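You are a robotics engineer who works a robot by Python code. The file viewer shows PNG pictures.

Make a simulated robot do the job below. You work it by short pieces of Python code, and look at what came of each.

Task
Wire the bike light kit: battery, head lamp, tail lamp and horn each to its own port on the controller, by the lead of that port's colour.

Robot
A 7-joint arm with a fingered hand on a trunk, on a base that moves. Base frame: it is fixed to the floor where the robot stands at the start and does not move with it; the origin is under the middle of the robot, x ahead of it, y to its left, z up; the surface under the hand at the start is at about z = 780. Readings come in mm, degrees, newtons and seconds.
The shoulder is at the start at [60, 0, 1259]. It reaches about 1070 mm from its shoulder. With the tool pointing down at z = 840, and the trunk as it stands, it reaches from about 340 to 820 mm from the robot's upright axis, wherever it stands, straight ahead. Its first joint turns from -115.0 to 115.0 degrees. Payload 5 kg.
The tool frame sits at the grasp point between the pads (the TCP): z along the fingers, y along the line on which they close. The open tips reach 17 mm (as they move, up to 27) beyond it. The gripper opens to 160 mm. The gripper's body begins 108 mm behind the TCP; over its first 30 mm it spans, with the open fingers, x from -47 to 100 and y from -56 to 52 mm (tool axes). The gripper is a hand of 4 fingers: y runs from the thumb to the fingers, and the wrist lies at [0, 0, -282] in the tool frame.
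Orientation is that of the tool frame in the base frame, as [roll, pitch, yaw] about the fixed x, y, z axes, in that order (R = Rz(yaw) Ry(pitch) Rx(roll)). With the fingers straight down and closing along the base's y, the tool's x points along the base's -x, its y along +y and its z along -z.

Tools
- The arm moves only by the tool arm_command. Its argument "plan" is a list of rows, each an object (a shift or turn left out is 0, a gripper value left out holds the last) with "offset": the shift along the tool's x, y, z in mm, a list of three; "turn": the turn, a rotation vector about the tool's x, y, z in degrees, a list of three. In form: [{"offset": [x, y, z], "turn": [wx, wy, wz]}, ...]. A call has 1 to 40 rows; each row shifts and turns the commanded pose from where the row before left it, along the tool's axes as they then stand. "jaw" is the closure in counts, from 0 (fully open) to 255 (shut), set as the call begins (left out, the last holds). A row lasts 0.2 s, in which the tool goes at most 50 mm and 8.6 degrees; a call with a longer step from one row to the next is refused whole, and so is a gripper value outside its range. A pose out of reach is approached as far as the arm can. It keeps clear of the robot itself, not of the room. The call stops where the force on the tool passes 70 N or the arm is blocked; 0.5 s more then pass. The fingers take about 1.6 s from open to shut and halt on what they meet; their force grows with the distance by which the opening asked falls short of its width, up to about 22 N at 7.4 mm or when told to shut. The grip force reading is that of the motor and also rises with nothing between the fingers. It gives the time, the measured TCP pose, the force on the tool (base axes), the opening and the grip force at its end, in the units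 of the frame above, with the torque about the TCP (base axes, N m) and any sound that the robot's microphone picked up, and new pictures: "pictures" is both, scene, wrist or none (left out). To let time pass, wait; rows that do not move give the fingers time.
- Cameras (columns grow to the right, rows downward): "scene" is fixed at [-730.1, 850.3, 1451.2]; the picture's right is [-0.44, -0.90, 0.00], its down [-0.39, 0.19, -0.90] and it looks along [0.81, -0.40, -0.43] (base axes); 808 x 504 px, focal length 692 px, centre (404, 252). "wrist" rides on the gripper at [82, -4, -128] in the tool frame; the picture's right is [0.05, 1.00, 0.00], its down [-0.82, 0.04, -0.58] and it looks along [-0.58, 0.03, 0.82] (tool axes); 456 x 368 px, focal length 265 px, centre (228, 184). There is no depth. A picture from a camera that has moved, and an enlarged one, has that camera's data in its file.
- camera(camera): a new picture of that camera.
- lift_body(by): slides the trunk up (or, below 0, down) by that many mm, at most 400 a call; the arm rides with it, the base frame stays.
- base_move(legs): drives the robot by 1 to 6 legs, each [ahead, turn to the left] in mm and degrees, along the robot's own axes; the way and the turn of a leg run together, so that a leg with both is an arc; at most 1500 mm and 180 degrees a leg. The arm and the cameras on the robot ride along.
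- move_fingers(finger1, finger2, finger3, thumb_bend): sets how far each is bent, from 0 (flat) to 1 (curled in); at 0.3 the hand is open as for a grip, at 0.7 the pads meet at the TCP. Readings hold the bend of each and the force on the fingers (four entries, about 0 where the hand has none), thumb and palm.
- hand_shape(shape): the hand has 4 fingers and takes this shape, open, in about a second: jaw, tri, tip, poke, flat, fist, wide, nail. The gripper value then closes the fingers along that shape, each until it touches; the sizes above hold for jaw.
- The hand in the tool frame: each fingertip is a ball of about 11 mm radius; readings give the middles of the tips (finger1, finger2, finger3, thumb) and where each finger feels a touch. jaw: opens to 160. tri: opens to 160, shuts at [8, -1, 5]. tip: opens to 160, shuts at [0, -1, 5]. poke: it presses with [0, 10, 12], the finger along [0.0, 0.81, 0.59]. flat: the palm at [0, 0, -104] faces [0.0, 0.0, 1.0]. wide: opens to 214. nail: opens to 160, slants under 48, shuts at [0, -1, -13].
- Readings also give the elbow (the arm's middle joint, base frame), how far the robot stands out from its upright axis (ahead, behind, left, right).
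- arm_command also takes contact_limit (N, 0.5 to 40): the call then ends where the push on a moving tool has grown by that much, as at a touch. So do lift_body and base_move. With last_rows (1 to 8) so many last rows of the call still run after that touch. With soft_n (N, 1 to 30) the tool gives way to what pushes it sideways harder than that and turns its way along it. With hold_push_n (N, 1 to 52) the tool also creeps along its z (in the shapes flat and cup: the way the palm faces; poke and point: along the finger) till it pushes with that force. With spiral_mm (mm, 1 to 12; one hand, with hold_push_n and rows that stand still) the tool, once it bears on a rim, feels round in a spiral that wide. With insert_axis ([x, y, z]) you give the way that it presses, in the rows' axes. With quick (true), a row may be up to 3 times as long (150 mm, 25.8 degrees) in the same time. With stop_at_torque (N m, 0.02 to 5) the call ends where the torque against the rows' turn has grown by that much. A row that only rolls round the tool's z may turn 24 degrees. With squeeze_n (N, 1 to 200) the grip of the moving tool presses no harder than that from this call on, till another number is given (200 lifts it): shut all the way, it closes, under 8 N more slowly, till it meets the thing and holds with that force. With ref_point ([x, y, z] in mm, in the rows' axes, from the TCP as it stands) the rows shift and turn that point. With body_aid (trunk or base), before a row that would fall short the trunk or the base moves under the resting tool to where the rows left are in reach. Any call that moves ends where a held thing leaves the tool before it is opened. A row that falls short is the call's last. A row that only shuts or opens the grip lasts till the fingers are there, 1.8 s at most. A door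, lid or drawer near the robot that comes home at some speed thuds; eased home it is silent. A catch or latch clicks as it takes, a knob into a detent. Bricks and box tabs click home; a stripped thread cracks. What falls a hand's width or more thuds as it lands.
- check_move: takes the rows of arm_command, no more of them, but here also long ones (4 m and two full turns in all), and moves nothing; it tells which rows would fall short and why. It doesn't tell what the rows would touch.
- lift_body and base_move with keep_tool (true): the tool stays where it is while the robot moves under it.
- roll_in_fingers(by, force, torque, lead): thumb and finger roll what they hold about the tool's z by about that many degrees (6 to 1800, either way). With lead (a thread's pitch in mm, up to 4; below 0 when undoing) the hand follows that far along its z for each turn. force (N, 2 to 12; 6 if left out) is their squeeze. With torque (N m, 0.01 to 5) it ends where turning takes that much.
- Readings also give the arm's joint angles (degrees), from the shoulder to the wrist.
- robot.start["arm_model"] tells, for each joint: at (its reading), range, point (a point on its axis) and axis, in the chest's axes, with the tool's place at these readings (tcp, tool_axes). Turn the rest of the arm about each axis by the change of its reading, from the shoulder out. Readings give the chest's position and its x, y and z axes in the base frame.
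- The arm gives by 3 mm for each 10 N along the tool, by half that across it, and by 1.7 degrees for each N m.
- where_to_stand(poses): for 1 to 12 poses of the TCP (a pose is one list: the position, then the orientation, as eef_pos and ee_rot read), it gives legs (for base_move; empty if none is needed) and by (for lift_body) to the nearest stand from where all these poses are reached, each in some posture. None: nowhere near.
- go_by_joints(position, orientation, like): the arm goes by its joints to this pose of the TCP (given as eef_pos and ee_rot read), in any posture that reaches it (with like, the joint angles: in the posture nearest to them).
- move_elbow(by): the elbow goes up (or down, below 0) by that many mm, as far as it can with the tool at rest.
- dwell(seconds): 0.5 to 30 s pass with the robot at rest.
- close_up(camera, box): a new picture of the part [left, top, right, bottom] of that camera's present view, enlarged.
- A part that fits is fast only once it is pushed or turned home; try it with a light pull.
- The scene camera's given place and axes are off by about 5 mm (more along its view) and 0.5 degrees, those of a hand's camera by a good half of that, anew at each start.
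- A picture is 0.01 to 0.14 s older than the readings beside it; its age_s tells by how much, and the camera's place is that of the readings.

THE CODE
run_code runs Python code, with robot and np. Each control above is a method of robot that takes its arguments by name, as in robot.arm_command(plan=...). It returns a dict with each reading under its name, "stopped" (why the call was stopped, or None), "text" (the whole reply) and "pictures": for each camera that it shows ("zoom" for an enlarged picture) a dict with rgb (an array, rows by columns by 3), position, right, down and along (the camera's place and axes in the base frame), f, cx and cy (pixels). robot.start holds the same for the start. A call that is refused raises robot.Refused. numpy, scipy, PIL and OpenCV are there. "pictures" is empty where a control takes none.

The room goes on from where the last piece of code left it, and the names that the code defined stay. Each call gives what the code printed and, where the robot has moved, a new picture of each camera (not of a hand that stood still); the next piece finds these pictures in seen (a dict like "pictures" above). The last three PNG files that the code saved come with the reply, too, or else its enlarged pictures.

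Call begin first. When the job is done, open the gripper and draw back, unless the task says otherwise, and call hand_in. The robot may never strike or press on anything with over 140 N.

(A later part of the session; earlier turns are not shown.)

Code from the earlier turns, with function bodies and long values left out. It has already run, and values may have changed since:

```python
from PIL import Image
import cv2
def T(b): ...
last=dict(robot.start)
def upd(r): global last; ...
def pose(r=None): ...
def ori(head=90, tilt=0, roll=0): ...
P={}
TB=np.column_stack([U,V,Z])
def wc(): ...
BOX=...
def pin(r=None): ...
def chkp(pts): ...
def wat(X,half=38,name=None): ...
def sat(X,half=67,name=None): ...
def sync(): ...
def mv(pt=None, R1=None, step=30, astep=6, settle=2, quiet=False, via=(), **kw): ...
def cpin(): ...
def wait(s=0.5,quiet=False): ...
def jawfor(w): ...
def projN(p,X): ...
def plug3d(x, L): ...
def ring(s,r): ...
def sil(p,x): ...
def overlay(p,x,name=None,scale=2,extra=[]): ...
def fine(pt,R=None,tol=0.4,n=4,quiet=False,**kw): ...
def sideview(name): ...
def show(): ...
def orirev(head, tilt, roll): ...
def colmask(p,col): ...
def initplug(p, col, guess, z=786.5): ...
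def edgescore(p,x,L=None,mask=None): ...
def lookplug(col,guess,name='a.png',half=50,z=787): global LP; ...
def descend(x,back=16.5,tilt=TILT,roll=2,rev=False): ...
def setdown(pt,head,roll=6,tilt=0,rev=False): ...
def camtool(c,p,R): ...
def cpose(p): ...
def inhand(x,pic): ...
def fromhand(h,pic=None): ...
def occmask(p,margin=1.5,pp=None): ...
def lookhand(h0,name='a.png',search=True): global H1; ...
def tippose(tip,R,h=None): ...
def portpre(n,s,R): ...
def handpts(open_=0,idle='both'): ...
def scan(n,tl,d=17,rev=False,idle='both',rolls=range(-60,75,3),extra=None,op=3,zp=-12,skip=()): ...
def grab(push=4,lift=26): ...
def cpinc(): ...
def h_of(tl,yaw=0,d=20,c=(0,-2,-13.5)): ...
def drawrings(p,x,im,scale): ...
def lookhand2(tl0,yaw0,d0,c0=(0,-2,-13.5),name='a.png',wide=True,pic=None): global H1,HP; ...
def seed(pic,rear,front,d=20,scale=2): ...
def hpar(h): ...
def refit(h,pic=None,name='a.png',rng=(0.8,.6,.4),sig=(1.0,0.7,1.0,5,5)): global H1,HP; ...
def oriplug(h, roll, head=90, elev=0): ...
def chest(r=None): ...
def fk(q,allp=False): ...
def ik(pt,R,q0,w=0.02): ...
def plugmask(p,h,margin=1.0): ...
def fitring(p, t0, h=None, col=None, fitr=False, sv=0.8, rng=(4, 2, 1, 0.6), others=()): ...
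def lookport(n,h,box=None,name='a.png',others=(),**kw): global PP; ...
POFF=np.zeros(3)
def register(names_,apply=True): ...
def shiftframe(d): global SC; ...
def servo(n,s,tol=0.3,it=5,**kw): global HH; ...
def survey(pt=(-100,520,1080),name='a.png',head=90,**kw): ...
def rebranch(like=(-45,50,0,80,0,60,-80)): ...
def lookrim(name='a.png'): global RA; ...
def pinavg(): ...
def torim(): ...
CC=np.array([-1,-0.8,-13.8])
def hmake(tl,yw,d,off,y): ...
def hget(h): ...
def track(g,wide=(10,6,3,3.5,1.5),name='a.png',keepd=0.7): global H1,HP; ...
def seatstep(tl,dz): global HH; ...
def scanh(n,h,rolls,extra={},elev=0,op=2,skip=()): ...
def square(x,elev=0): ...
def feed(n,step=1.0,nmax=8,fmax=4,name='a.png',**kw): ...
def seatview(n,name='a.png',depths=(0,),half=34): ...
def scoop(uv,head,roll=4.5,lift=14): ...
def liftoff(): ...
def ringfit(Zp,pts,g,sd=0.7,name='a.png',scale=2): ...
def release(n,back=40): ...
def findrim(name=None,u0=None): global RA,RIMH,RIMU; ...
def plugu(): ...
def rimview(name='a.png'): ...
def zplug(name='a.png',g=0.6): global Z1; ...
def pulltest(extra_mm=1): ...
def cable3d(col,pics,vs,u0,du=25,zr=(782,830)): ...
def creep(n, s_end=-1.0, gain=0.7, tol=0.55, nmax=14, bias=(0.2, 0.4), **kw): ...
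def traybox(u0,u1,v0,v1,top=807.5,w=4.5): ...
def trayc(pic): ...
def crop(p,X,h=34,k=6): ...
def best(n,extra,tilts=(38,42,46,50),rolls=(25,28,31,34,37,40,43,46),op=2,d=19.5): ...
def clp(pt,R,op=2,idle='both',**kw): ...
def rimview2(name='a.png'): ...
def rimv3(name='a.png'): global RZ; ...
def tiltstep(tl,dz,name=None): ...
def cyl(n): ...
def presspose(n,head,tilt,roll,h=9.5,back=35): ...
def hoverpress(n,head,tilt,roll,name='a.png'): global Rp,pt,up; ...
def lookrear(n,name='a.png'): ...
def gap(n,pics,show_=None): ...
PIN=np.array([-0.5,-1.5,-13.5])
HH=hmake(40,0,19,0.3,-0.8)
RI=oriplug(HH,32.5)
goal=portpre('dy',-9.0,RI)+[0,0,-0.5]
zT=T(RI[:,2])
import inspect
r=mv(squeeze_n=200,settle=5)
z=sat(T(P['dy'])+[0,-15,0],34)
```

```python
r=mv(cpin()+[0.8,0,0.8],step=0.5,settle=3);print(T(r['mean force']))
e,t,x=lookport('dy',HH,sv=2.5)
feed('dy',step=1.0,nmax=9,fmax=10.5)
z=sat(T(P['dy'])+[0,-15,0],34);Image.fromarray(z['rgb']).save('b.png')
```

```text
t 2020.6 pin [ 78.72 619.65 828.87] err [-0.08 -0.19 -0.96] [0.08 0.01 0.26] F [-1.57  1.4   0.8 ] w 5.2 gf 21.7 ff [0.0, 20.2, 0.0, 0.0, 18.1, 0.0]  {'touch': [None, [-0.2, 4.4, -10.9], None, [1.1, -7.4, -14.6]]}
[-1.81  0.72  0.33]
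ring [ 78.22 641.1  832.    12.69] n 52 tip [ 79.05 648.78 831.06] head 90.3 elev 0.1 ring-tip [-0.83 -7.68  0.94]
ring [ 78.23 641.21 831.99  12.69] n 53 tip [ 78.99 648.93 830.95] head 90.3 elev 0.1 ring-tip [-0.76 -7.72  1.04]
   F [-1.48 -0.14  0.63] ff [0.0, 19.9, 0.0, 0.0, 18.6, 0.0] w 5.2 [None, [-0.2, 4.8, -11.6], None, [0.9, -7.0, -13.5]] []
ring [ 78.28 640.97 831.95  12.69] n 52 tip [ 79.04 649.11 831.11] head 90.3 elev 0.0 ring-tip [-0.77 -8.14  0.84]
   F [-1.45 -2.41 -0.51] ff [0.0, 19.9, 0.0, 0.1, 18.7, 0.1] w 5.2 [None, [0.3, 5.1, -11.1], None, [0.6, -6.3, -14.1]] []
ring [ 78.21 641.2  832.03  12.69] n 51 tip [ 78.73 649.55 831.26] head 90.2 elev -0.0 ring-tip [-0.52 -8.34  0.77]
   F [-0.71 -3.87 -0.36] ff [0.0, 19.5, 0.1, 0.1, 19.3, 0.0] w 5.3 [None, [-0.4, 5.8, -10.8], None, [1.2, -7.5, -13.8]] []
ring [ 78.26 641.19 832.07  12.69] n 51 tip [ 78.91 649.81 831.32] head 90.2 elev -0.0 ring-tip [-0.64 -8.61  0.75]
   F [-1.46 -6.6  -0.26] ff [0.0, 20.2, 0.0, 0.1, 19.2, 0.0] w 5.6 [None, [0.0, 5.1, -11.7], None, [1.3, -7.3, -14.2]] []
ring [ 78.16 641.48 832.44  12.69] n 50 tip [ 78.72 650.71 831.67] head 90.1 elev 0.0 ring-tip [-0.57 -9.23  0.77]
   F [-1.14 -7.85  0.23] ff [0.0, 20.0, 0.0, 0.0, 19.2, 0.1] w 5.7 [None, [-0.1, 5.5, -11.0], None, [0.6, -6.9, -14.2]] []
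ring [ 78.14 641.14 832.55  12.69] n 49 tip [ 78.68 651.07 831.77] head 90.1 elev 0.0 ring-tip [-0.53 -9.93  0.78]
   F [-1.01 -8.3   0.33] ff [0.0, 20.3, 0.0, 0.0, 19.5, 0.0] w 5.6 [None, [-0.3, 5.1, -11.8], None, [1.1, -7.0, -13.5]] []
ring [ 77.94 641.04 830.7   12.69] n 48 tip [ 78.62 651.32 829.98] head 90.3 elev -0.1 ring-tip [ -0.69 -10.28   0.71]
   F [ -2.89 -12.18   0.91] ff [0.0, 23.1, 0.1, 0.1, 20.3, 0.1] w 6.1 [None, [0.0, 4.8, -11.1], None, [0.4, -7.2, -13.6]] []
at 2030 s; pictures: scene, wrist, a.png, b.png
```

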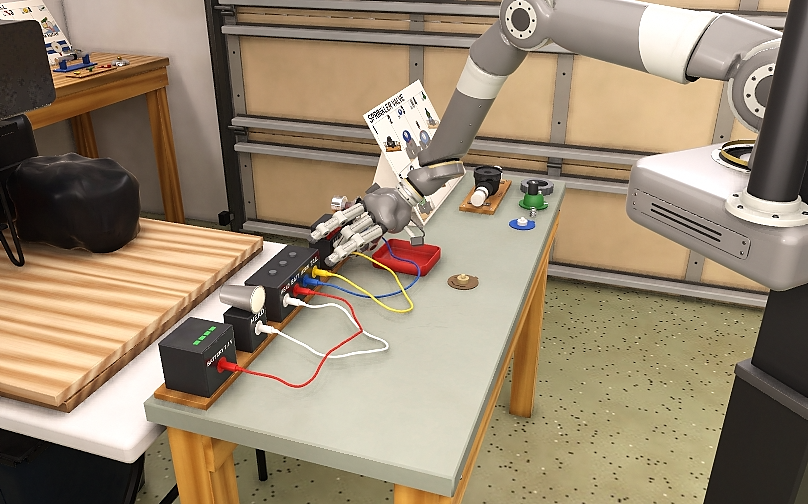

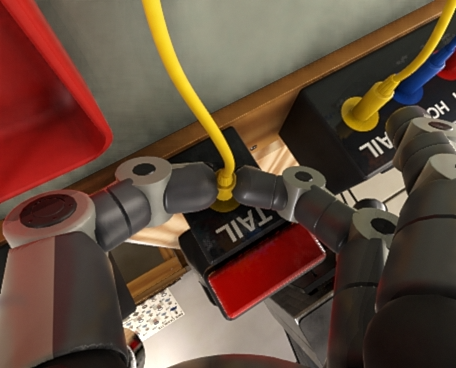

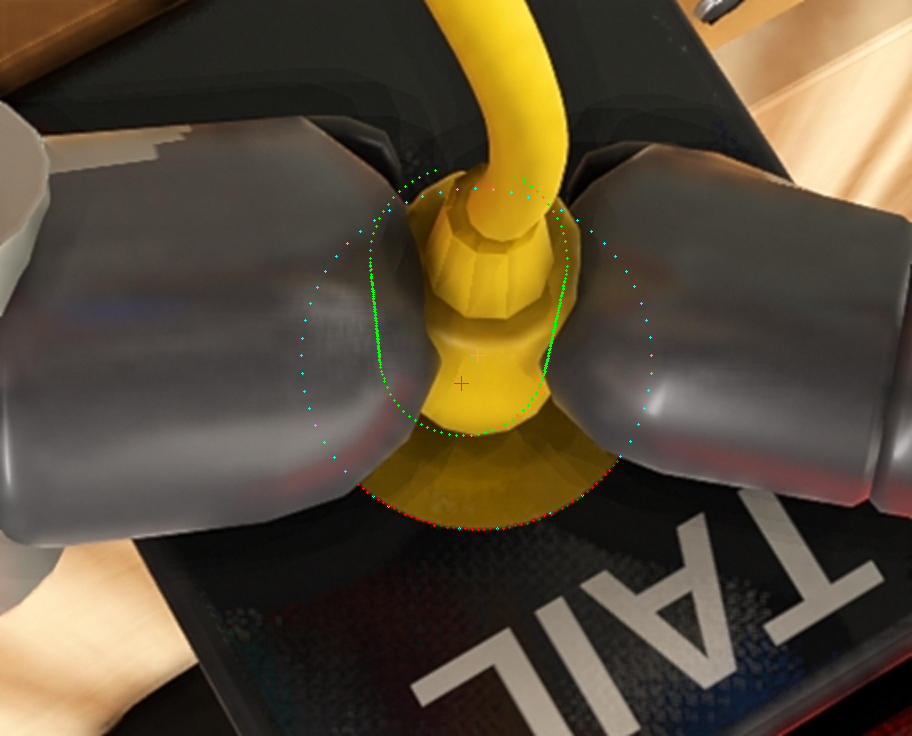

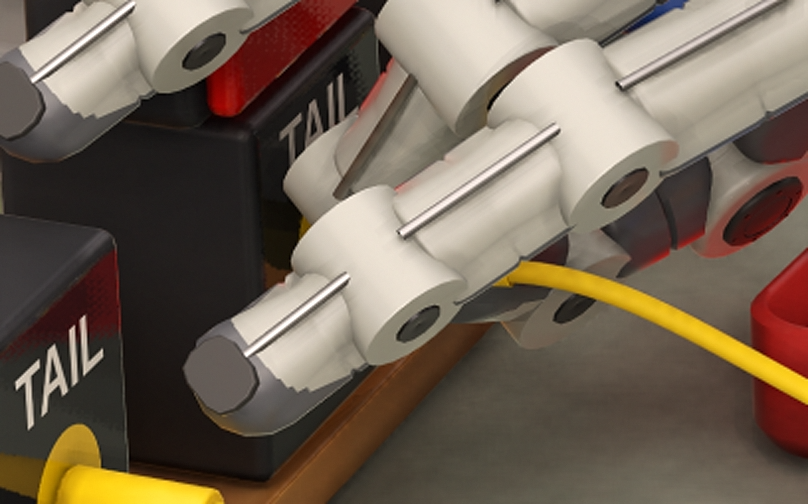

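```python
for i in range(8):
    r=mv(cpin()+[-0.15,-1,0],step=0.5,settle=3,quiet=True);F=T(r['mean force']);print(pin(r),F)
    if F[1]>-1.5:break
e,t,x=lookport('dy',HH,sv=2.5,name=None)
r=mv(jaw=jawfor(17),settle=5)
e,t,x=lookport('dy',HH,sv=2.5)
z=sat(T(P['dy'])+[0,-15,0],34);Image.fromarray(z['rgb']).save('b.png')
```

```text
[ 79.05 621.72 829.68] [ -2.72 -12.28   0.22]
[ 79.12 621.65 829.78] [ -2.32 -10.8    0.65]
[ 79.13 621.51 829.78] [-1.64 -8.3   1.54]
[ 79.13 621.23 829.78] [-2.47 -4.53  1.51]
[ 78.99 621.08 829.88] [-0.79 -2.28  1.17]
[ 79.56 621.09 830.68] [-0.18 -0.53  0.47]
ring [ 78.75 641.22 831.8   12.69] n 48 tip [ 79.25 651.05 831.51] head 90.3 elev 0.1 ring-tip [-0.49 -9.83  0.29]
t 2039.6 pin [ 79.54 621.22 830.58] err [1.65 0.37 0.74] [-0.01  0.05  0.16] F [-1.06  0.06  0.6 ] w 17.3 gf 0.1 ff [0.0, 0.1, 0.0, 0.1, 0.0, 0.0]  
ring [ 78.77 641.66 831.74  12.69] n 61 tip [ 79.35 651.22 831.34] head 90.3 elev 0.1 ring-tip [-0.58 -9.55  0.41]
at 2040 s; pictures: scene, wrist, a.png, b.png
```

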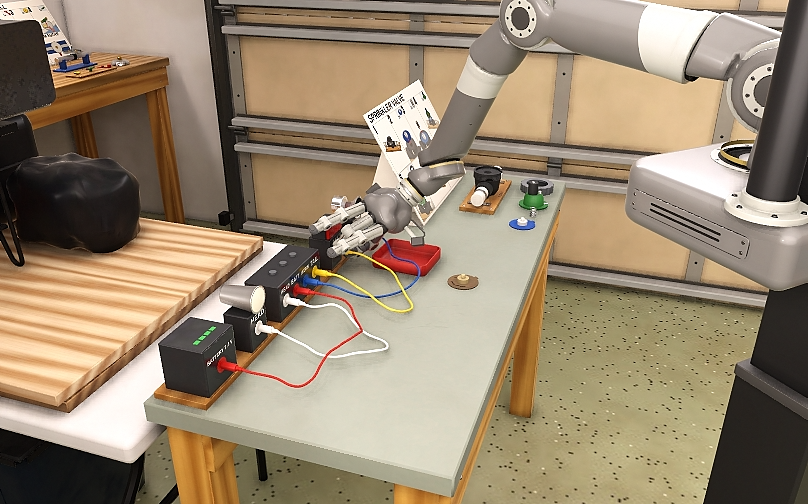

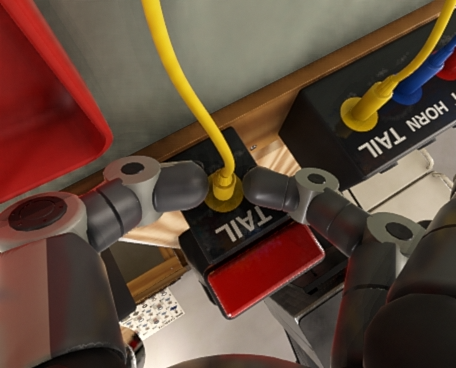

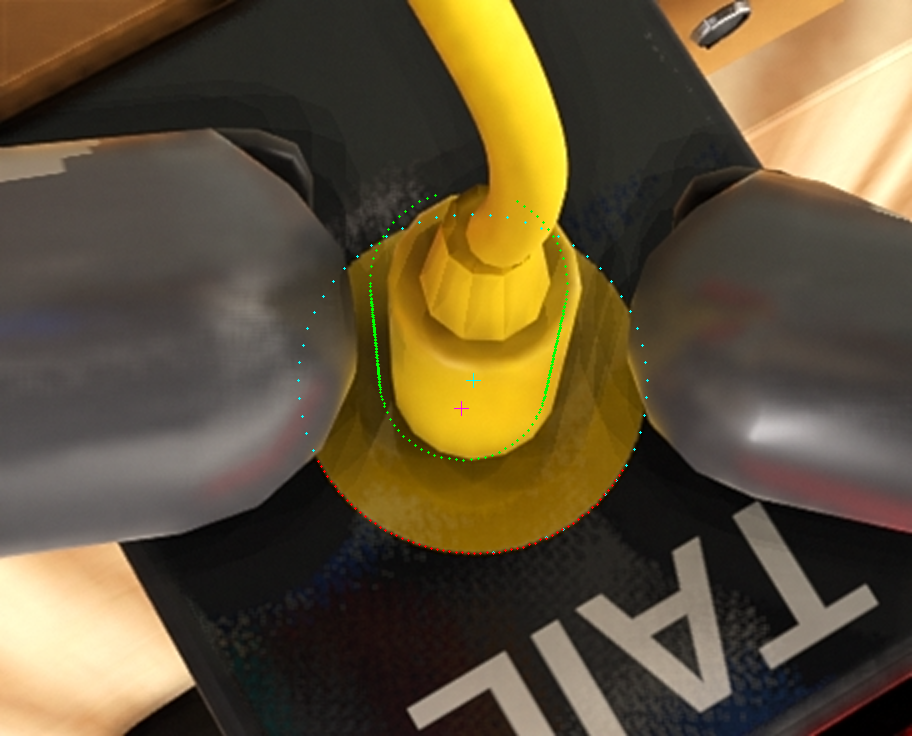

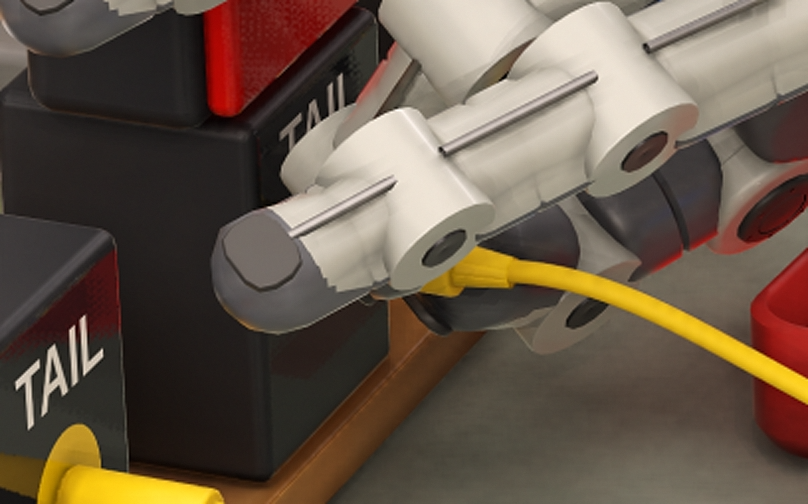

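```python
r=mv(cpin()-12*zT,step=3,contact_limit=3)
if not r['stopped']:
    r=mv(cpin()-28*zT,step=7,contact_limit=4)
if not r['stopped']:
    r=mv(cpin()+[0,-25,70],step=20)
    r=mv([80,520,990],ori(90,-22,0),jaw=0);wait(0.5)
    x=gap('dy',[wat(T(P['dy'])+[0,-16,0],36),sat(T(P['dy'])+[0,-15,0],22)],'a.png')
```

```text
t 2041.0 pin [ 83.66 613.42 837.58] err [ 0.83  0.29 -0.02] [-0.01  0.05  0.16] F [-0.28 -0.57 -0.1 ] w 17.3 gf 0.0 ff [0.0, 0.0, 0.1, 0.0, 0.0, 0.1]  
t 2042.7 pin [ 95.07 594.88 854.77] err [ 0.7  -0.25 -0.91] [0.03 0.13 0.21] F [ 0.29 -0.56 -0.2 ] w 17.3 gf 0.1 ff [0.0, 0.0, 0.0, 0.1, 0.0, 0.0]  
t 2044.0 pin [ 95.34 569.57 924.38] err [ 0.99 -0.57 -1.31] [-0.01  0.05  0.16] F [-0.2  -0.78 -0.2 ] w 17.4 gf 0.1 ff [0.0, 0.1, 0.0, 0.0, 0.0, 0.0]  
t 2047.1 pin [ 81.58 518.92 989.33] err [ 1.65 -1.08 -0.67] [ 0.   -0.19  0.23] F [ 0.43 -0.14  0.2 ] w 158.9 gf 0.1 ff [0.1, 0.0, 0.1, 0.0, 0.0, 0.1]  
t 2047.6 pin [ 81.44 518.92 989.33] err [ 1.51 -1.08 -0.67] [ 0.   -0.19  0.23] F [-0.28  0.14 -0.4 ] w 158.9 gf 0.1 ff [0.0, 0.0, 0.1, 0.0, 0.1, 0.0]  
dy shoulder-ring [-0.08 -0.16 -0.06] head 89.5 elev 0.3
at 2048 s; pictures: scene, wrist, a.png
```

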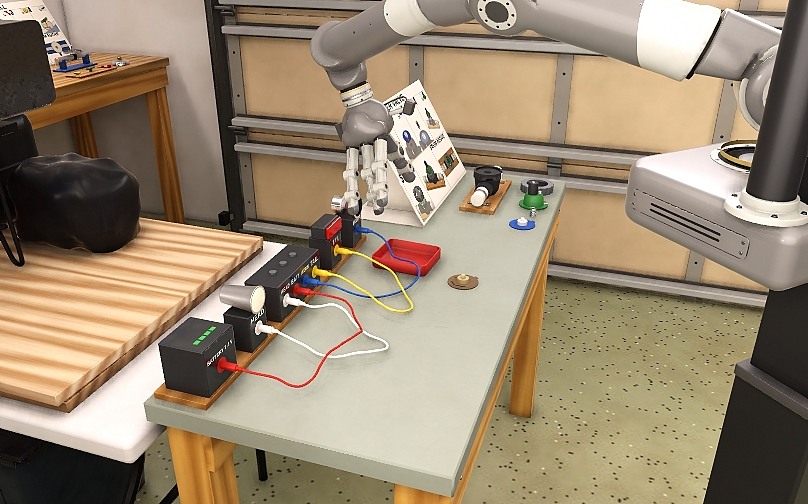

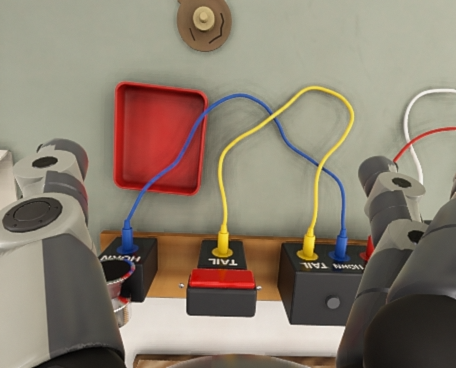

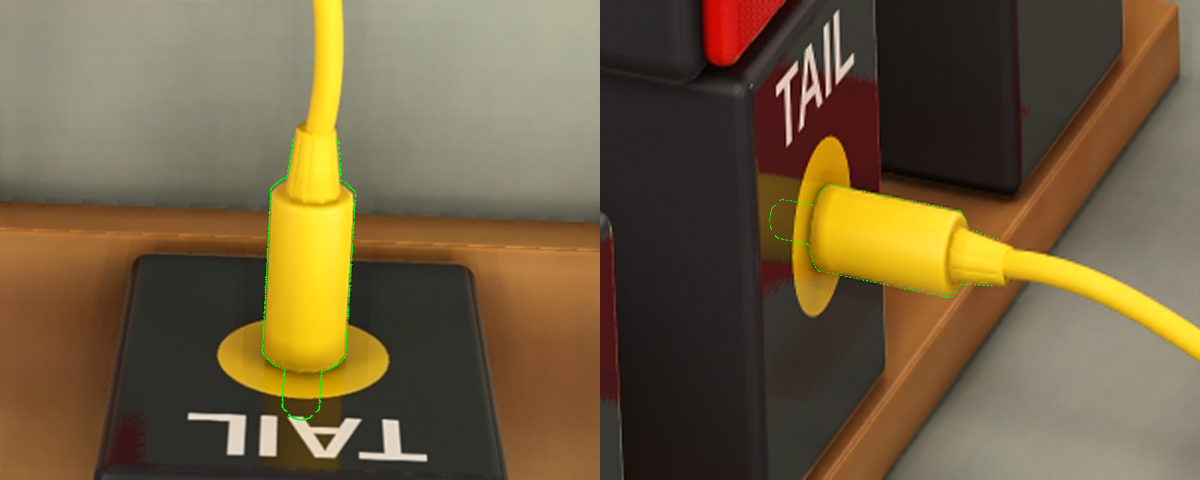

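```python
r=mv([-100,520,990],ori(90,-22,0),jaw=0);wait(0.5)
for n in ['cw','cb','cy']:
    x=gap(n,[wat(T(P[n])+[0,-16,0],36),sat(T(P[n])+[0,-15,0],22)])
x=gap('cr',[wat(T(P['cr'])+[0,-16,0],36),sat(T(P['cr'])+[0,-15,0],22)],'a.png')
z=wat([-86,620,831],90);Image.fromarray(z['rgb']).save('b.png')
```

```text
t 2049.6 pin [-96.16 518.97 988.64] err [ 3.87 -1.01 -1.37] [ 0.1  -0.09  0.1 ] F [ 0.5  -0.49  0.5 ] w 158.9 gf 0.0 ff [0.0, 0.0, 0.1, 0.1, 0.1, 0.0]  
t 2050.1 pin [-96.51 518.9  988.64] err [ 3.51 -1.08 -1.37] [ 0.1  -0.09  0.1 ] F [ 0.43 -0.42  0.2 ] w 158.9 gf 0.1 ff [0.1, 0.0, 0.0, 0.0, 0.0, 0.1]  
cw shoulder-ring [-0.07 -0.62 -0.24] head 90.1 elev 2.0
cb shoulder-ring [-0.02 -0.49 -0.16] head 89.5 elev 0.5
cy shoulder-ring [ 0.19 -0.02 -0.24] head 89.1 elev 0.0
cr shoulder-ring [ 0.16 -1.19 -0.16] head 92.0 elev 0.2
at 2050 s; pictures: scene, wrist, a.png, b.png
```

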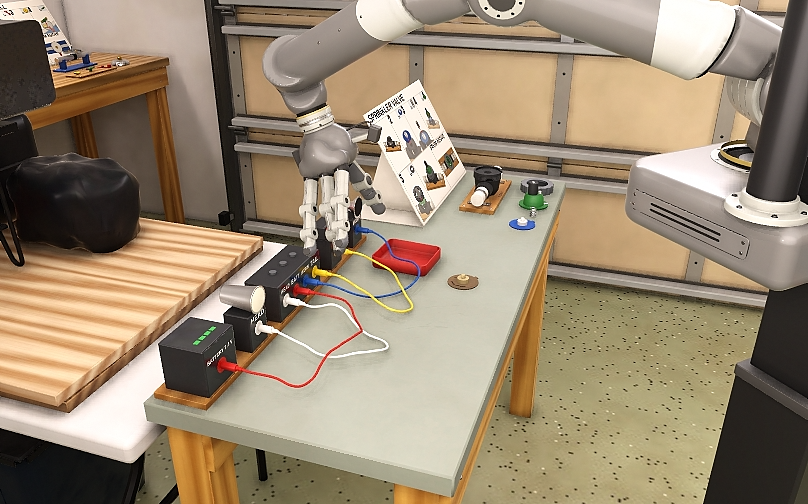

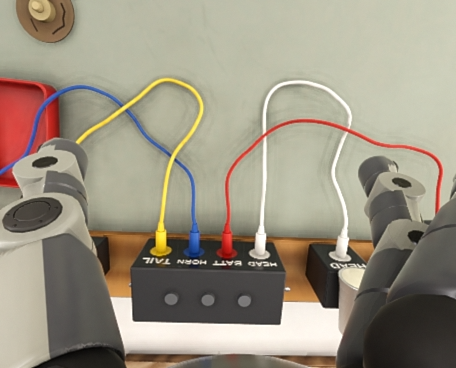

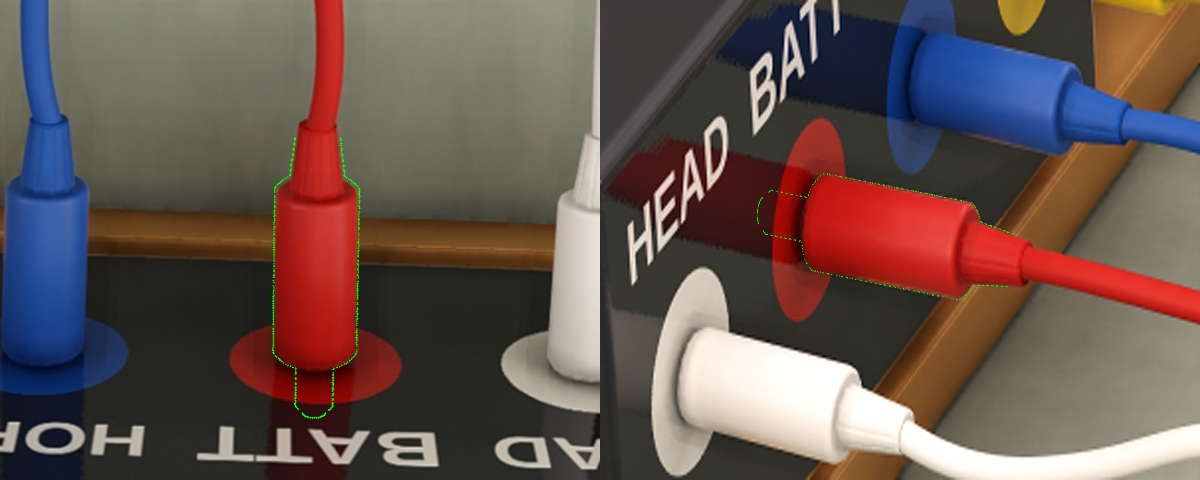

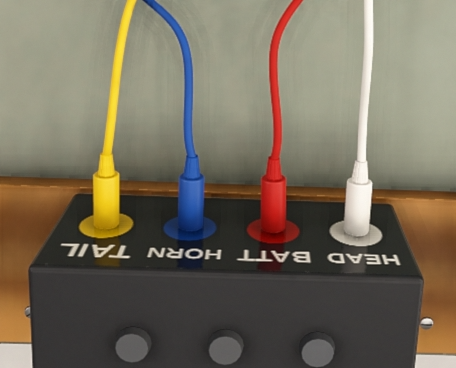

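```python
print(BOX); print(CC)
Rs=ori(180-0,0,0)
print(T(seen['scene']['position']),T(seen['scene']['along']))
```

```text
{'bat': [np.float64(-404.9), np.float64(-318.9), np.float64(639.7), np.float64(721.7), np.float64(780.0), np.float64(876.0)], 'hbox': [np.float64(-275.9), np.float64(-216.9), np.float64(639.7), np.float64(701.7), np.float64(780.0), np.float64(863.0)], 'ctl': [np.float64(-171.9), np.float64(1.1), np.float64(639.7), np.float64(721.7), np.float64(780.0), np.float64(871.0)], 'tail': [np.float64(45.1), np.float64(115.1), np.float64(638.7), np.float64(701.7), np.float64(780.0), np.float64(896.0)], 'hornb': [np.float64(166.1), np.float64(223.1), np.float64(639.7), np.float64(701.7), np.float64(780.0), np.float64(863.0)], 'board': [np.float64(-414.9), np.float64(246.1), np.float64(631.7), np.float64(736.7), np.float64(780.0), np.float64(795.0)], 'tray': [103, 215, 449, 581, 780, 807.5], 'disc': [np.float64(81.1), np.float64(145.1), np.float64(343.7), np.float64(407.7), np.float64(780.0), np.float64(792.0)], 'disck': [np.float64(100.1), np.float64(125.1), np.float64(361.7), np.float64(387.7), np.float64(780.0), np.float64(808.0)], 'valve': [np.float64(488.1), np.float64(723.1), np.float64(391.7), np.float64(483.7), np.float64(780.0), np.float64(880.0)], 'dia': [np.float64(415.1), np.float64(483.1), np.float64(283.7), np.float64(347.7), np.float64(780.0), np.float64(808.0)], 'table': [np.float64(-421.9), np.float64(823.1), np.float64(233.7), np.float64(741.7), np.float64(700.0), np.float64(780.0)], 'card0': [np.float64(348.1), np.float64(803.1), np.float64(529.7), np.float64(726.7), np.float64(780.0), np.float64(800.0)], 'card1': [np.float64(348.1), np.float64(803.1), np.float64(539.7), np.float64(726.7), np.float64(800.0), np.float64(820.0)], 'card2': [np.float64(348.1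), np.float64(803.1), np.float64(549.7), np.float64(726.7), np.float64(820.0), np.float64(840.0)], 'card3': [np.float64(348.1), np.float64(803.1), np.float64(559.7), np.float64(726.7), np.float64(840.0), np.float64(860.0)], 'card4': [np.float64(348.1), np.float64(803.1), np.float64(569.7), np.float64(726.7), np.float64(860.0), np.float64(880.0)], 'card5': [np.float64(348.1), np.float64(803.1), np.float64(579.7), np.float64(726.7), np.float64(880.0), np.float64(900.0)], 'card6': [np.float64(348.1), np.float64(803.1), np.float64(589.7), np.float64(726.7), np.float64(900.0), np.float64(920.0)], 'card7': [np.float64(348.1), np.float64(803.1), np.float64(599.7), np.float64(726.7), np.float64(920.0), np.float64(940.0)], 'card8': [np.float64(348.1), np.float64(803.1), np.float64(609.7), np.float64(726.7), np.float64(940.0), np.float64(960.0)], 'card9': [np.float64(348.1), np.float64(803.1), np.float64(619.7), np.float64(726.7), np.float64(960.0), np.float64(980.0)], 'card10': [np.float64(348.1), np.float64(803.1), np.float64(629.7), np.float64(726.7), np.float64(980.0), np.float64(1000.0)], 'card11': [np.float64(348.1), np.float64(803.1), np.float64(639.7), np.float64(726.7), np.float64(1000.0), np.float64(1020.0)], 'card12': [np.float64(348.1), np.float64(803.1), np.float64(649.7), np.float64(726.7), np.float64(1020.0), np.float64(1040.0)], 'card13': [np.float64(348.1), np.float64(803.1), np.float64(659.7), np.float64(726.7), np.float64(1040.0), np.float64(1060.0)], 'lamp0': [np.float64(-271.5311085703712), np.float64(-220.26889142962875), np.float64(634.7), np.float64(711.7), np.float64(877.9001143498857), np.float64(893.0998856501143)], 'lamp1': [np.float64(-268.9836477965032), np.float64(-222.81635220349682), np.float64(634.7), np.float64(711.7), np.float64(871.75), np.float64(899.25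)], 'lamp2': [np.float64(-264.9312229202569), np.float64(-226.86877707974304), np.float64(634.7), np.float64(711.7), np.float64(866.4687770797431), np.float64(904.5312229202569)], 'lamp3': [np.float64(-259.65), np.float64(-232.15), np.float64(634.7), np.float64(711.7), np.float64(862.4163522034968), np.float64(908.5836477965032)], 'lamp4': [np.float64(-253.4998856501143), np.float64(-238.30011434988572), np.float64(634.7), np.float64(711.7), np.float64(859.8688914296288), np.float64(911.1311085703712)], 'horn0': [np.float64(168.38592851648423), np.float64(220.61407148351577), np.float64(635.7), np.float64(711.7), np.float64(879.2707048273345), np.float64(894.7292951726655)], 'horn1': [np.float64(170.9833395016046), np.float64(218.0166604983954), np.float64(635.7), np.float64(711.7), np.float64(873.0), np.float64(901.0)], 'horn2': [np.float64(175.11522368914976), np.float64(213.88477631085024), np.float64(635.7), np.float64(711.7), np.float64(867.6152236891497), np.float64(906.3847763108503)], 'horn3': [np.float64(180.5), np.float64(208.5), np.float64(635.7), np.float64(711.7), np.float64(863.4833395016046), np.float64(910.5166604983954)], 'horn4': [np.float64(186.77070482733447), np.float64(202.22929517266553), np.float64(635.7), np.float64(711.7), np.float64(860.8859285164842), np.float64(913.1140714835158)]}
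[ -1.   -0.8 -13.8]
[-1118.42    72.12  1451.2 ] [ 0.85  0.3  -0.43]
at 2050 s; pictures: none, as the robot has not moved
```

```python
mv([-100,480,1000],ori(60,0,0),jaw=0)
r=upd(robot.hand_shape(shape='tip'))
def planeview(name,xp=10):
    pic=wc();p,R=pose()
    yy,zz=np.meshgrid(np.arange(-90,90,0.2),np.arange(-110,30,0.2))
    X=p+xp*R[:,0]+yy[...,None]*R[:,1]+zz[...,None]*R[:,2]
    d=X-pic['position'];w=d@pic['along']
    mx=(pic['cx']+pic['f']*(d@pic['right'])/w-0.5).astype(np.float32);my=(pic['cy']+pic['f']*(d@pic['down'])/w-0.5).astype(np.float32)
    im=cv2.remap(np.ascontiguousarray(pic['rgb']),mx,my,cv2.INTER_CUBIC)
    for y in range(-90,90,10):
        for z in range(-110,30,10):cv2.circle(im,((y+90)*5,(z+110)*5),1 if (y or z) else 4,(255,255,0),-1)
    for t in last['fingertips']:cv2.drawMarker(im,(int((t[1]+90)*5),int((t[2]+110)*5)),(255,0,255),cv2.MARKER_CROSS,10,1)
    Image.fromarray(im).save(name);print(last['fingertips'],last['grip_width'])
r=mv(jaw=jawfor(10),settle=10);planeview('a.png')
z=sideview('b.png')
```

```text
t 2052.0 pin [-97.16 479.34 999.01] err [ 2.89 -0.66 -1.  ] [-0.01 -0.22 -0.14] F [ 0.71 -0.27 -0.2 ] w 158.9 gf 0.0 ff [0.1, 0.0, 0.0, 0.1, 0.1, 0.1]  
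t 2058.0 pin [-97.44 479.2  999.01] err [ 2.61 -0.8  -1.  ] [-0.01 -0.22 -0.04] F [-0.14 -0.43 -0.2 ] w 9.9 gf 0.1 ff [0.1, 0.0, 0.0, 0.0, 0.0, 0.0]  
[[29.8, 123.3, -14.2], [-0.1, 15.0, 6.1], [-30.3, 123.8, -14.5], [0.0, -17.4, 4.1]] 9.9
[[29.8, 123.3, -14.2], [-0.1, 15.0, 6.1], [-30.3, 123.8, -14.5], [0.0, -17.4, 4.1]] 9.9
at 2058 s; pictures: scene, wrist, a.png, b.png
```

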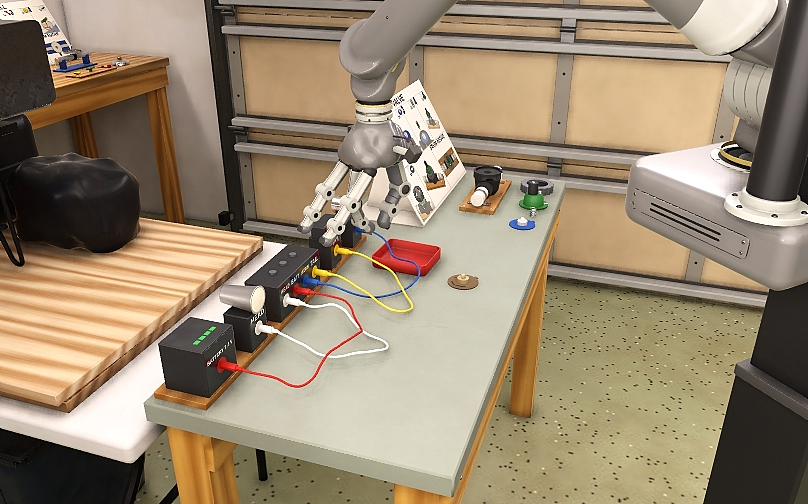

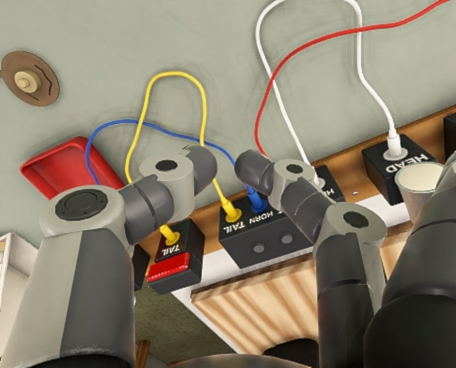

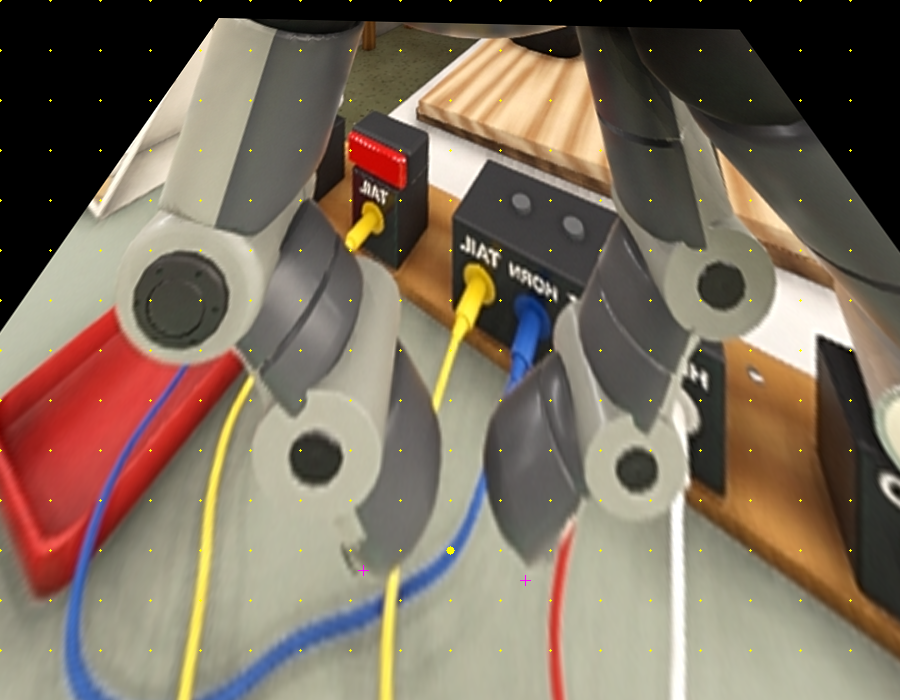

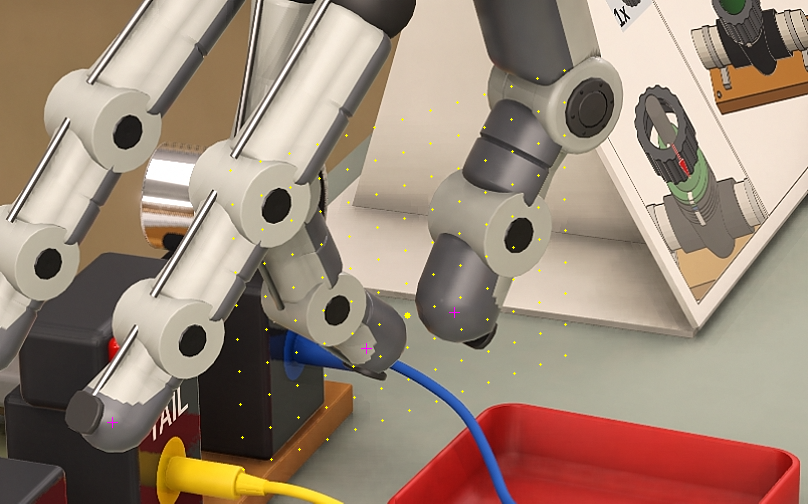

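```python
pw=wc();p,R=pose()
def tri2(obs):
    A=np.zeros((3,3));b=np.zeros(3)
    for pic,(u,v) in obs:
        d=pic['along']+(u-pic['cx'])/pic['f']*pic['right']+(v-pic['cy'])/pic['f']*pic['down'];d=d/np.linalg.norm(d)
        M=np.eye(3)-np.outer(d,d);A+=M;b+=M@pic['position']
    return np.linalg.solve(A,b)
for nm,a,b in [('DIP',(295,169),(337,310)),('IP',(166,165),(518,233)),('MP',(80,204),(588,105))]:
    print(nm,R.T@(tri2([(pw,a),(z,b)])-p))
r=mv(jaw=255,settle=10);print(r['fingertips'],r['bend'])
r=mv(jaw=jawfor(16),settle=8);print(r['fingertips'],r['bend']);planeview('a.png',12)
```

```text
DIP [ 12.14  36.11 -16.95]
IP [ 14.8  -27.16 -23.24]
MP [ 16.47 -52.08 -56.09]
t 2060.9 pin [-97.44 479.2  999.01] err [ 2.61 -0.8  -1.  ] [-0.01 -0.22 -0.04] F [-0.43  0.84  0.2 ] w 0.0 gf 21.9 ff [0.0, 0.1, 0.1, 0.1, 0.0, 0.0]  
[[30.0, 95.2, 5.4], [0.1, 6.9, 5.9], [-30.5, 93.3, 5.4], [0.0, -10.5, 2.8]] [0.26, 0.71, 0.27, 0.71]
t 2063.5 pin [-97.44 479.2  998.91] err [ 2.61 -0.8  -1.1 ] [-0.01 -0.22 -0.04] F [ 0.56  0.29 -0.3 ] w 15.2 gf 0.0 ff [0.0, 0.0, 0.0, 0.1, 0.0, 0.0]  
[[29.4, 123.0, -12.3], [-0.5, 18.2, 6.5], [-30.0, 125.6, -14.6], [-0.1, -21.3, 4.2]] [0.02, 0.66, 0.01, 0.66]
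[[29.4, 123.0, -12.3], [-0.5, 18.2, 6.5], [-30.0, 125.6, -14.6], [-0.1, -21.3, 4.2]] 15.2
at 2064 s; pictures: scene, wrist, a.png
```

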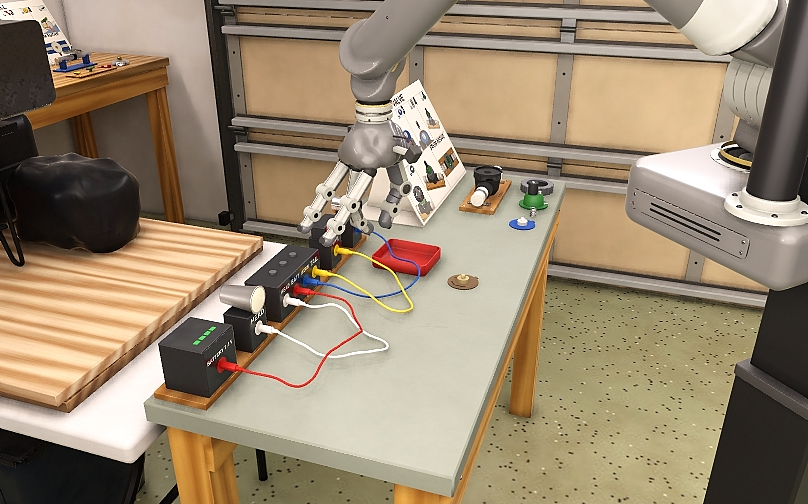

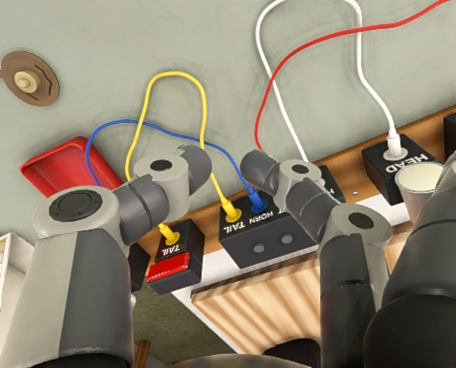

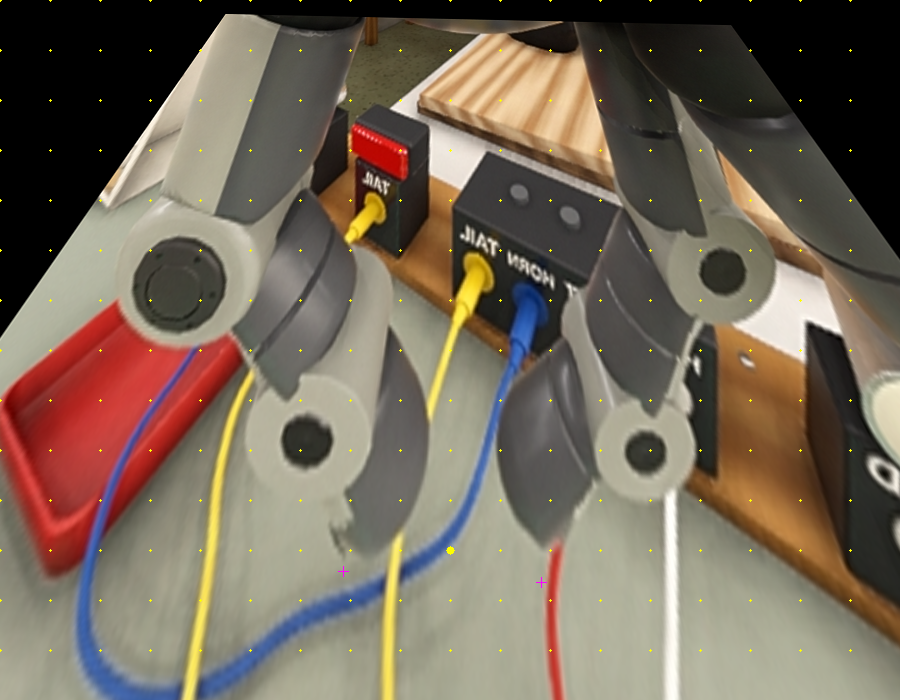

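```python
handpts_nail=handpts;CC_nail=CC.copy();PIN_nail=PIN.copy()
def handpts_tip(w=7,idle='both'):
    o=(w-10)/2
    ch=[('f2',[([0,15+o,6],11),([0,36.1+o*.9,-17],11.8),([0,53+o*.4,-55],12.5),([0,38,-108],13)]),
        ('th',[([0,-17.4-o,4],12),([0,-27.2-o*.8,-23.2],13.3),([0,-52-o*.4,-56],15),([0,-36,-108],15)])]
    for nm,x in(('f1',30),('f3',-30)):
        if idle in('both','sq'):ch.append((nm,[([x,95,4.5],11),([x,84,-19],11.5),([x,66,-55],12.5),([x,38,-108],13)]))
        if idle=='both':ch.append((nm,[([x,110,-3.5],11),([x,95,-25],11.5)]))
        if idle in('both','rel'):ch.append((nm,[([x,124,-14.5],11),([x,106,-32],11.5),([x,80,-63],12.5),([x,38,-108],13)]))
    ch.append(('palm',[([-22,28,-133],26),([25,28,-133],26),([15,-30,-133],27),([-15,-30,-133],27),([0,0,-160],40),([0,0,-200],32),([0,0,-290],50)]))
    ch.append(('palm',[([-41,0,-140],10),([-41,0,-165],10)]))
    ch.append(('cam',[([60,-4,-130],10),([88,-4,-130],20)]))
    pts=[];rs=[];nm_=[]
    for nm,c in ch:
        for (a,ra),(b,rb) in zip(c[:-1],c[1:]):
            for t in np.linspace(0,1,13):
                pts.append(np.array(a)*(1-t)+np.array(b)*t);rs.append(ra*(1-t)+rb*t);nm_.append(nm)
    return np.array(pts),np.array(rs),nm_
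CT=np.array([0,-1.0,5.0])
def plugdist(W,n):
    t=T(P[n]);rad=np.hypot(W[:,0]-t[0],W[:,2]-t[2]);s=t[1]-0.5-W[:,1];o=[]
    for s0,s1,r_ in[(0,26,6),(26,31,4.3),(31,36.5,3.6),(36.5,60,2.6)]:
        o.append(np.hypot(np.maximum(rad-r_,0),np.maximum(np.maximum(s0-s,s-s1),0)))
    return np.min(o,0)
def cltip(pt,R,w):
    pts,rs,nm=handpts_tip(w);nm=np.array(nm);W=((pts-CT)@R.T)@TB+np.array(pt);out=[]
    for n in['cw','cb','cy','dw']:
        d=plugdist(W,n)-rs;i=d.argmin();out.append((round(float(d[i]),1),n,str(nm[i])))
    for k,b in BOX.items():
        lo=np.array(b[0::2],float);hi=np.array(b[1::2],float);q=np.maximum(lo-W,W-hi)
        d=np.linalg.norm(np.maximum(q,0),axis=1)+np.minimum(q.max(1),0)-rs;i=d.argmin();out.append((round(float(d[i]),1),k,str(nm[i])))
    return sorted(out)[:4]
tc=T(P['cr']);print(tc)
for d in(22,26,32):
  for tl in(20,30,40):
    for ro in(-8,0,8):
        R=ori(90,tl,ro);print(d,tl,ro,cltip(tc+[0,-1.2-d,0],R,16 if d<30 else 14))
```

```text
[-105.6   639.68  830.73]
22 20 -8 [(-12.2, 'hbox', 'f3'), (-6.6, 'cw', 'f2'), (-0.4, 'lamp2', 'f3'), (-0.3, 'lamp1', 'f3')]
22 20 0 [(-10.7, 'hbox', 'f3'), (-8.3, 'lamp2', 'f3'), (-7.5, 'lamp3', 'f3'), (-7.4, 'lamp1', 'f3')]
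22 20 8 [(-13.6, 'lamp1', 'f3'), (-11.9, 'lamp0', 'f3'), (-9.5, 'lamp2', 'f3'), (-6.9, 'hbox', 'f3')]
22 30 -8 [(-9.5, 'hbox', 'f3'), (-6.2, 'cw', 'f2'), (1.2, 'lamp3', 'f3'), (1.6, 'lamp2', 'f3')]
22 30 0 [(-9.5, 'hbox', 'f3'), (-8.5, 'lamp3', 'f3'), (-7.4, 'lamp2', 'f3'), (-4.9, 'lamp1', 'f3')]
22 30 8 [(-9.0, 'lamp0', 'f3'), (-9.0, 'lamp1', 'f3'), (-8.2, 'lamp2', 'f3'), (-3.9, 'hbox', 'f3')]
22 40 -8 [(-6.7, 'cw', 'f2'), (-5.3, 'hbox', 'f3'), (2.9, 'cb', 'th'), (4.0, 'dw', 'f3')]
22 40 0 [(-5.3, 'hbox', 'f3'), (-3.1, 'lamp2', 'f3'), (-3.1, 'lamp3', 'f3'), (-2.9, 'cw', 'f2')]
22 40 8 [(-3.2, 'lamp0', 'f3'), (-3.2, 'lamp1', 'f3'), (-2.9, 'lamp2', 'f3'), (-0.7, 'cb', 'th')]
26 20 -8 [(-9.1, 'hbox', 'f3'), (-5.1, 'cw', 'f2'), (0.3, 'dw', 'f3'), (1.0, 'lamp2', 'f3')]
26 20 0 [(-9.0, 'hbox', 'f3'), (-7.5, 'lamp3', 'f3'), (-7.3, 'lamp2', 'f3'), (-5.5, 'lamp1', 'f3')]
26 20 8 [(-10.3, 'lamp1', 'f3'), (-9.8, 'lamp0', 'f3'), (-9.4, 'lamp2', 'f3'), (-6.5, 'hbox', 'f3')]
26 30 -8 [(-5.5, 'hbox', 'f3'), (-5.2, 'cw', 'f2'), (2.4, 'dw', 'f3'), (3.3, 'cb', 'th')]
26 30 0 [(-5.5, 'hbox', 'f3'), (-4.8, 'lamp3', 'f3'), (-3.9, 'lamp2', 'f3'), (-1.4, 'cw', 'f2')]
26 30 8 [(-5.0, 'lamp0', 'f3'), (-5.0, 'lamp1', 'f3'), (-4.7, 'lamp2', 'f3'), (-2.1, 'hbox', 'f3')]
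26 40 -8 [(-6.4, 'cw', 'f2'), (-1.3, 'hbox', 'f3'), (3.2, 'cb', 'th'), (4.0, 'dw', 'f3')]
26 40 0 [(-1.8, 'cw', 'f2'), (-1.3, 'hbox', 'f3'), (0.9, 'lamp2', 'f3'), (0.9, 'lamp3', 'f3')]
26 40 8 [(0.2, 'cb', 'th'), (0.4, 'lamp0', 'f3'), (0.8, 'lamp1', 'f3'), (1.0, 'lamp2', 'f3')]
32 20 -8 [(-3.7, 'cw', 'f2'), (-3.1, 'hbox', 'f3'), (0.3, 'dw', 'f3'), (4.8, 'lamp2', 'f3')]
32 20 0 [(-3.5, 'lamp3', 'f3'), (-3.1, 'hbox', 'f3'), (-2.3, 'lamp2', 'f3'), (-0.8, 'lamp4', 'f3')]
32 20 8 [(-4.3, 'lamp1', 'f3'), (-4.1, 'lamp0', 'f3'), (-4.1, 'lamp2', 'f3'), (-2.1, 'hbox', 'f3')]
32 30 -8 [(-3.7, 'cw', 'f2'), (0.5, 'hbox', 'f3'), (2.4, 'dw', 'f3'), (5.8, 'cb', 'th')]
32 30 0 [(0.1, 'cw', 'f2'), (0.5, 'hbox', 'f3'), (1.1, 'lamp3', 'f3'), (1.6, 'lamp2', 'f3')]
32 30 8 [(1.0, 'lamp0', 'f3'), (1.0, 'lamp1', 'f3'), (1.1, 'lamp2', 'f3'), (2.1, 'cb', 'th')]
32 40 -8 [(-4.8, 'cw', 'f2'), (4.0, 'dw', 'f3'), (4.7, 'hbox', 'f3'), (5.8, 'cb', 'th')]
32 40 0 [(-0.2, 'cw', 'f2'), (4.2, 'cb', 'th'), (4.7, 'hbox', 'f3'), (4.9, 'dw', 'f1')]
32 40 8 [(1.9, 'cb', 'th'), (3.2, 'cw', 'f2'), (3.9, 'lamp0', 'f3'), (4.3, 'lamp1', 'f3')]
at 2064 s; pictures: none, as the robot has not moved
```

```python
CC=CT.copy();PIN=CT.copy()
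handpts=lambda o=0,idle='both':handpts_tip(14,idle)
HH=hmake(43,0,33.5,0,-1.0);RI=oriplug(HH,6);zT=T(RI[:,2])
goal=portpre('cr',-9.5+1.2,RI);print(goal,zT)
for s in(0,5,10,20,40,60):print(s,cltip(goal-s*zT,RI,15))
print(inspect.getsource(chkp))
print(chkp(goal-60*zT+[0,0,40],RI))
print(chkp(goal,RI))
```

```text
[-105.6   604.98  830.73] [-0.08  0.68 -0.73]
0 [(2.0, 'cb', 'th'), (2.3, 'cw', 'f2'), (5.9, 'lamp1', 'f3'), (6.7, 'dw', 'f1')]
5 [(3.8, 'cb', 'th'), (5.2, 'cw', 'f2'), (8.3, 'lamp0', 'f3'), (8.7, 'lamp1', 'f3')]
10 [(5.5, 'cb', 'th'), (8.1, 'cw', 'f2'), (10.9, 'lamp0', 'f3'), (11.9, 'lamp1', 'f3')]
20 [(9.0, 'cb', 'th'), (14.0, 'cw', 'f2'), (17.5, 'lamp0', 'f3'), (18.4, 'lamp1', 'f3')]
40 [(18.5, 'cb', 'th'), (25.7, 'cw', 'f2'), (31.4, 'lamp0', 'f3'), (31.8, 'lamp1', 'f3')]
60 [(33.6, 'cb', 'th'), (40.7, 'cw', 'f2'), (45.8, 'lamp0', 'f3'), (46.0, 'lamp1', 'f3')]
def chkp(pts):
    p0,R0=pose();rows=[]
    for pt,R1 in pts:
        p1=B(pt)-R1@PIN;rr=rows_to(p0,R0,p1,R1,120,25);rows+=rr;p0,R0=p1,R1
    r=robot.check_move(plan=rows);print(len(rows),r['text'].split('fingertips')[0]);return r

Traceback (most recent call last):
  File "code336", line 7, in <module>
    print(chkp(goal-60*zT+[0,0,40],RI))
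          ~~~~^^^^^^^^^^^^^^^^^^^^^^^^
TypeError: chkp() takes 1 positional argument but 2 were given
at 2064 s; pictures: none, as the robot has not moved
```

```python
sync()
_=chkp([([-100,540,960],RI),(goal-40*zT,RI),(goal+[0,6,0],RI)])
```

```text
5 every row is in reach
at 2064 s; pictures: scene, wrist
```

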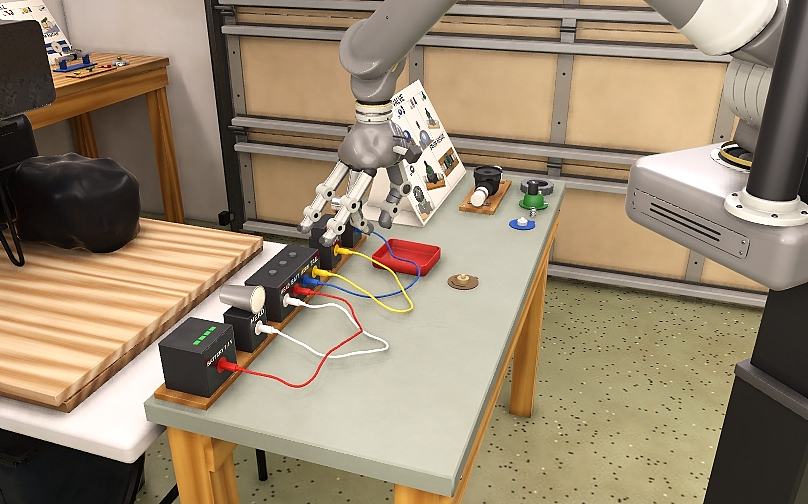

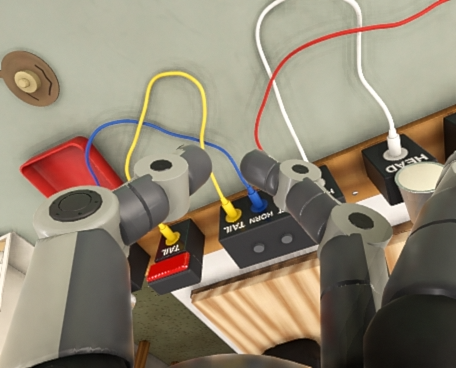

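```python
r=mv([-100,520,960],RI,jaw=jawfor(15))
r=mv(goal-70*zT,step=20)
r=mv(goal-35*zT,step=6,contact_limit=3);wait(0.5)
oth=[T(P[n]-P['cr'])*[1,0,1] for n in('cw','cb','cy')]
PP=wat(tc+[0,-10,0],75)
t,q,e=fitring(PP,tc+POFF,None,others=oth,sv=1.5)
im=overlay(PP,fromhand(HH,PP))
for a in q[::3]*2:cv2.circle(im,(int(a[0]),int(a[1])),1,(0,255,255),-1)
for a in e*2:cv2.circle(im,(int(a[0]),int(a[1])),1,(255,0,0),-1)
Image.fromarray(im).save('a.png');print(t,tc,POFF,fromhand(HH,PP))
z=sat(tc+[0,-25,10],60);Image.fromarray(z['rgb']).save('b.png')
```

```text
t 2066.9 pin [-101.6   520.65  959.36] err [-1.59  0.65 -0.64] [0.1  0.08 0.01] F [ 0.57 -0.42 -0.4 ] w 15.3 gf 0.2 ff [0.1, 0.0, 0.0, 0.0, 0.0, 0.1]  
t 2068.5 pin [-102.6   558.67  881.85] err [-2.35  1.44  0.22] [-0.09  0.17 -0.02] F [-0.21 -0.21  0.4 ] w 15.3 gf 0.1 ff [0.0, 0.0, 0.0, 0.0, 0.1, 0.1]  
t 2070.6 pin [-104.72  582.55  856.05] err [-1.78  1.45 -0.13] [-0.2   0.11  0.11] F [0.77 0.36 0.1 ] w 15.3 gf 0.1 ff [0.0, 0.0, 0.0, 0.0, 0.0, 0.0]  
t 2071.1 pin [-104.72  582.55  856.15] err [-1.78  1.45 -0.03] [-0.2   0.11  0.11] F [ 0.92  0.22 -0.2 ] w 15.3 gf 0.1 ff [0.0, 0.0, 0.0, 0.0, 0.0, 0.1]  
[-107.97  639.97  831.58   12.7 ] [-105.6   639.68  830.73] [0. 0. 0.] [-103.64  615.78  856.58   90.01   -0.12]
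at 2071 s; pictures: scene, wrist, a.png, b.png
```

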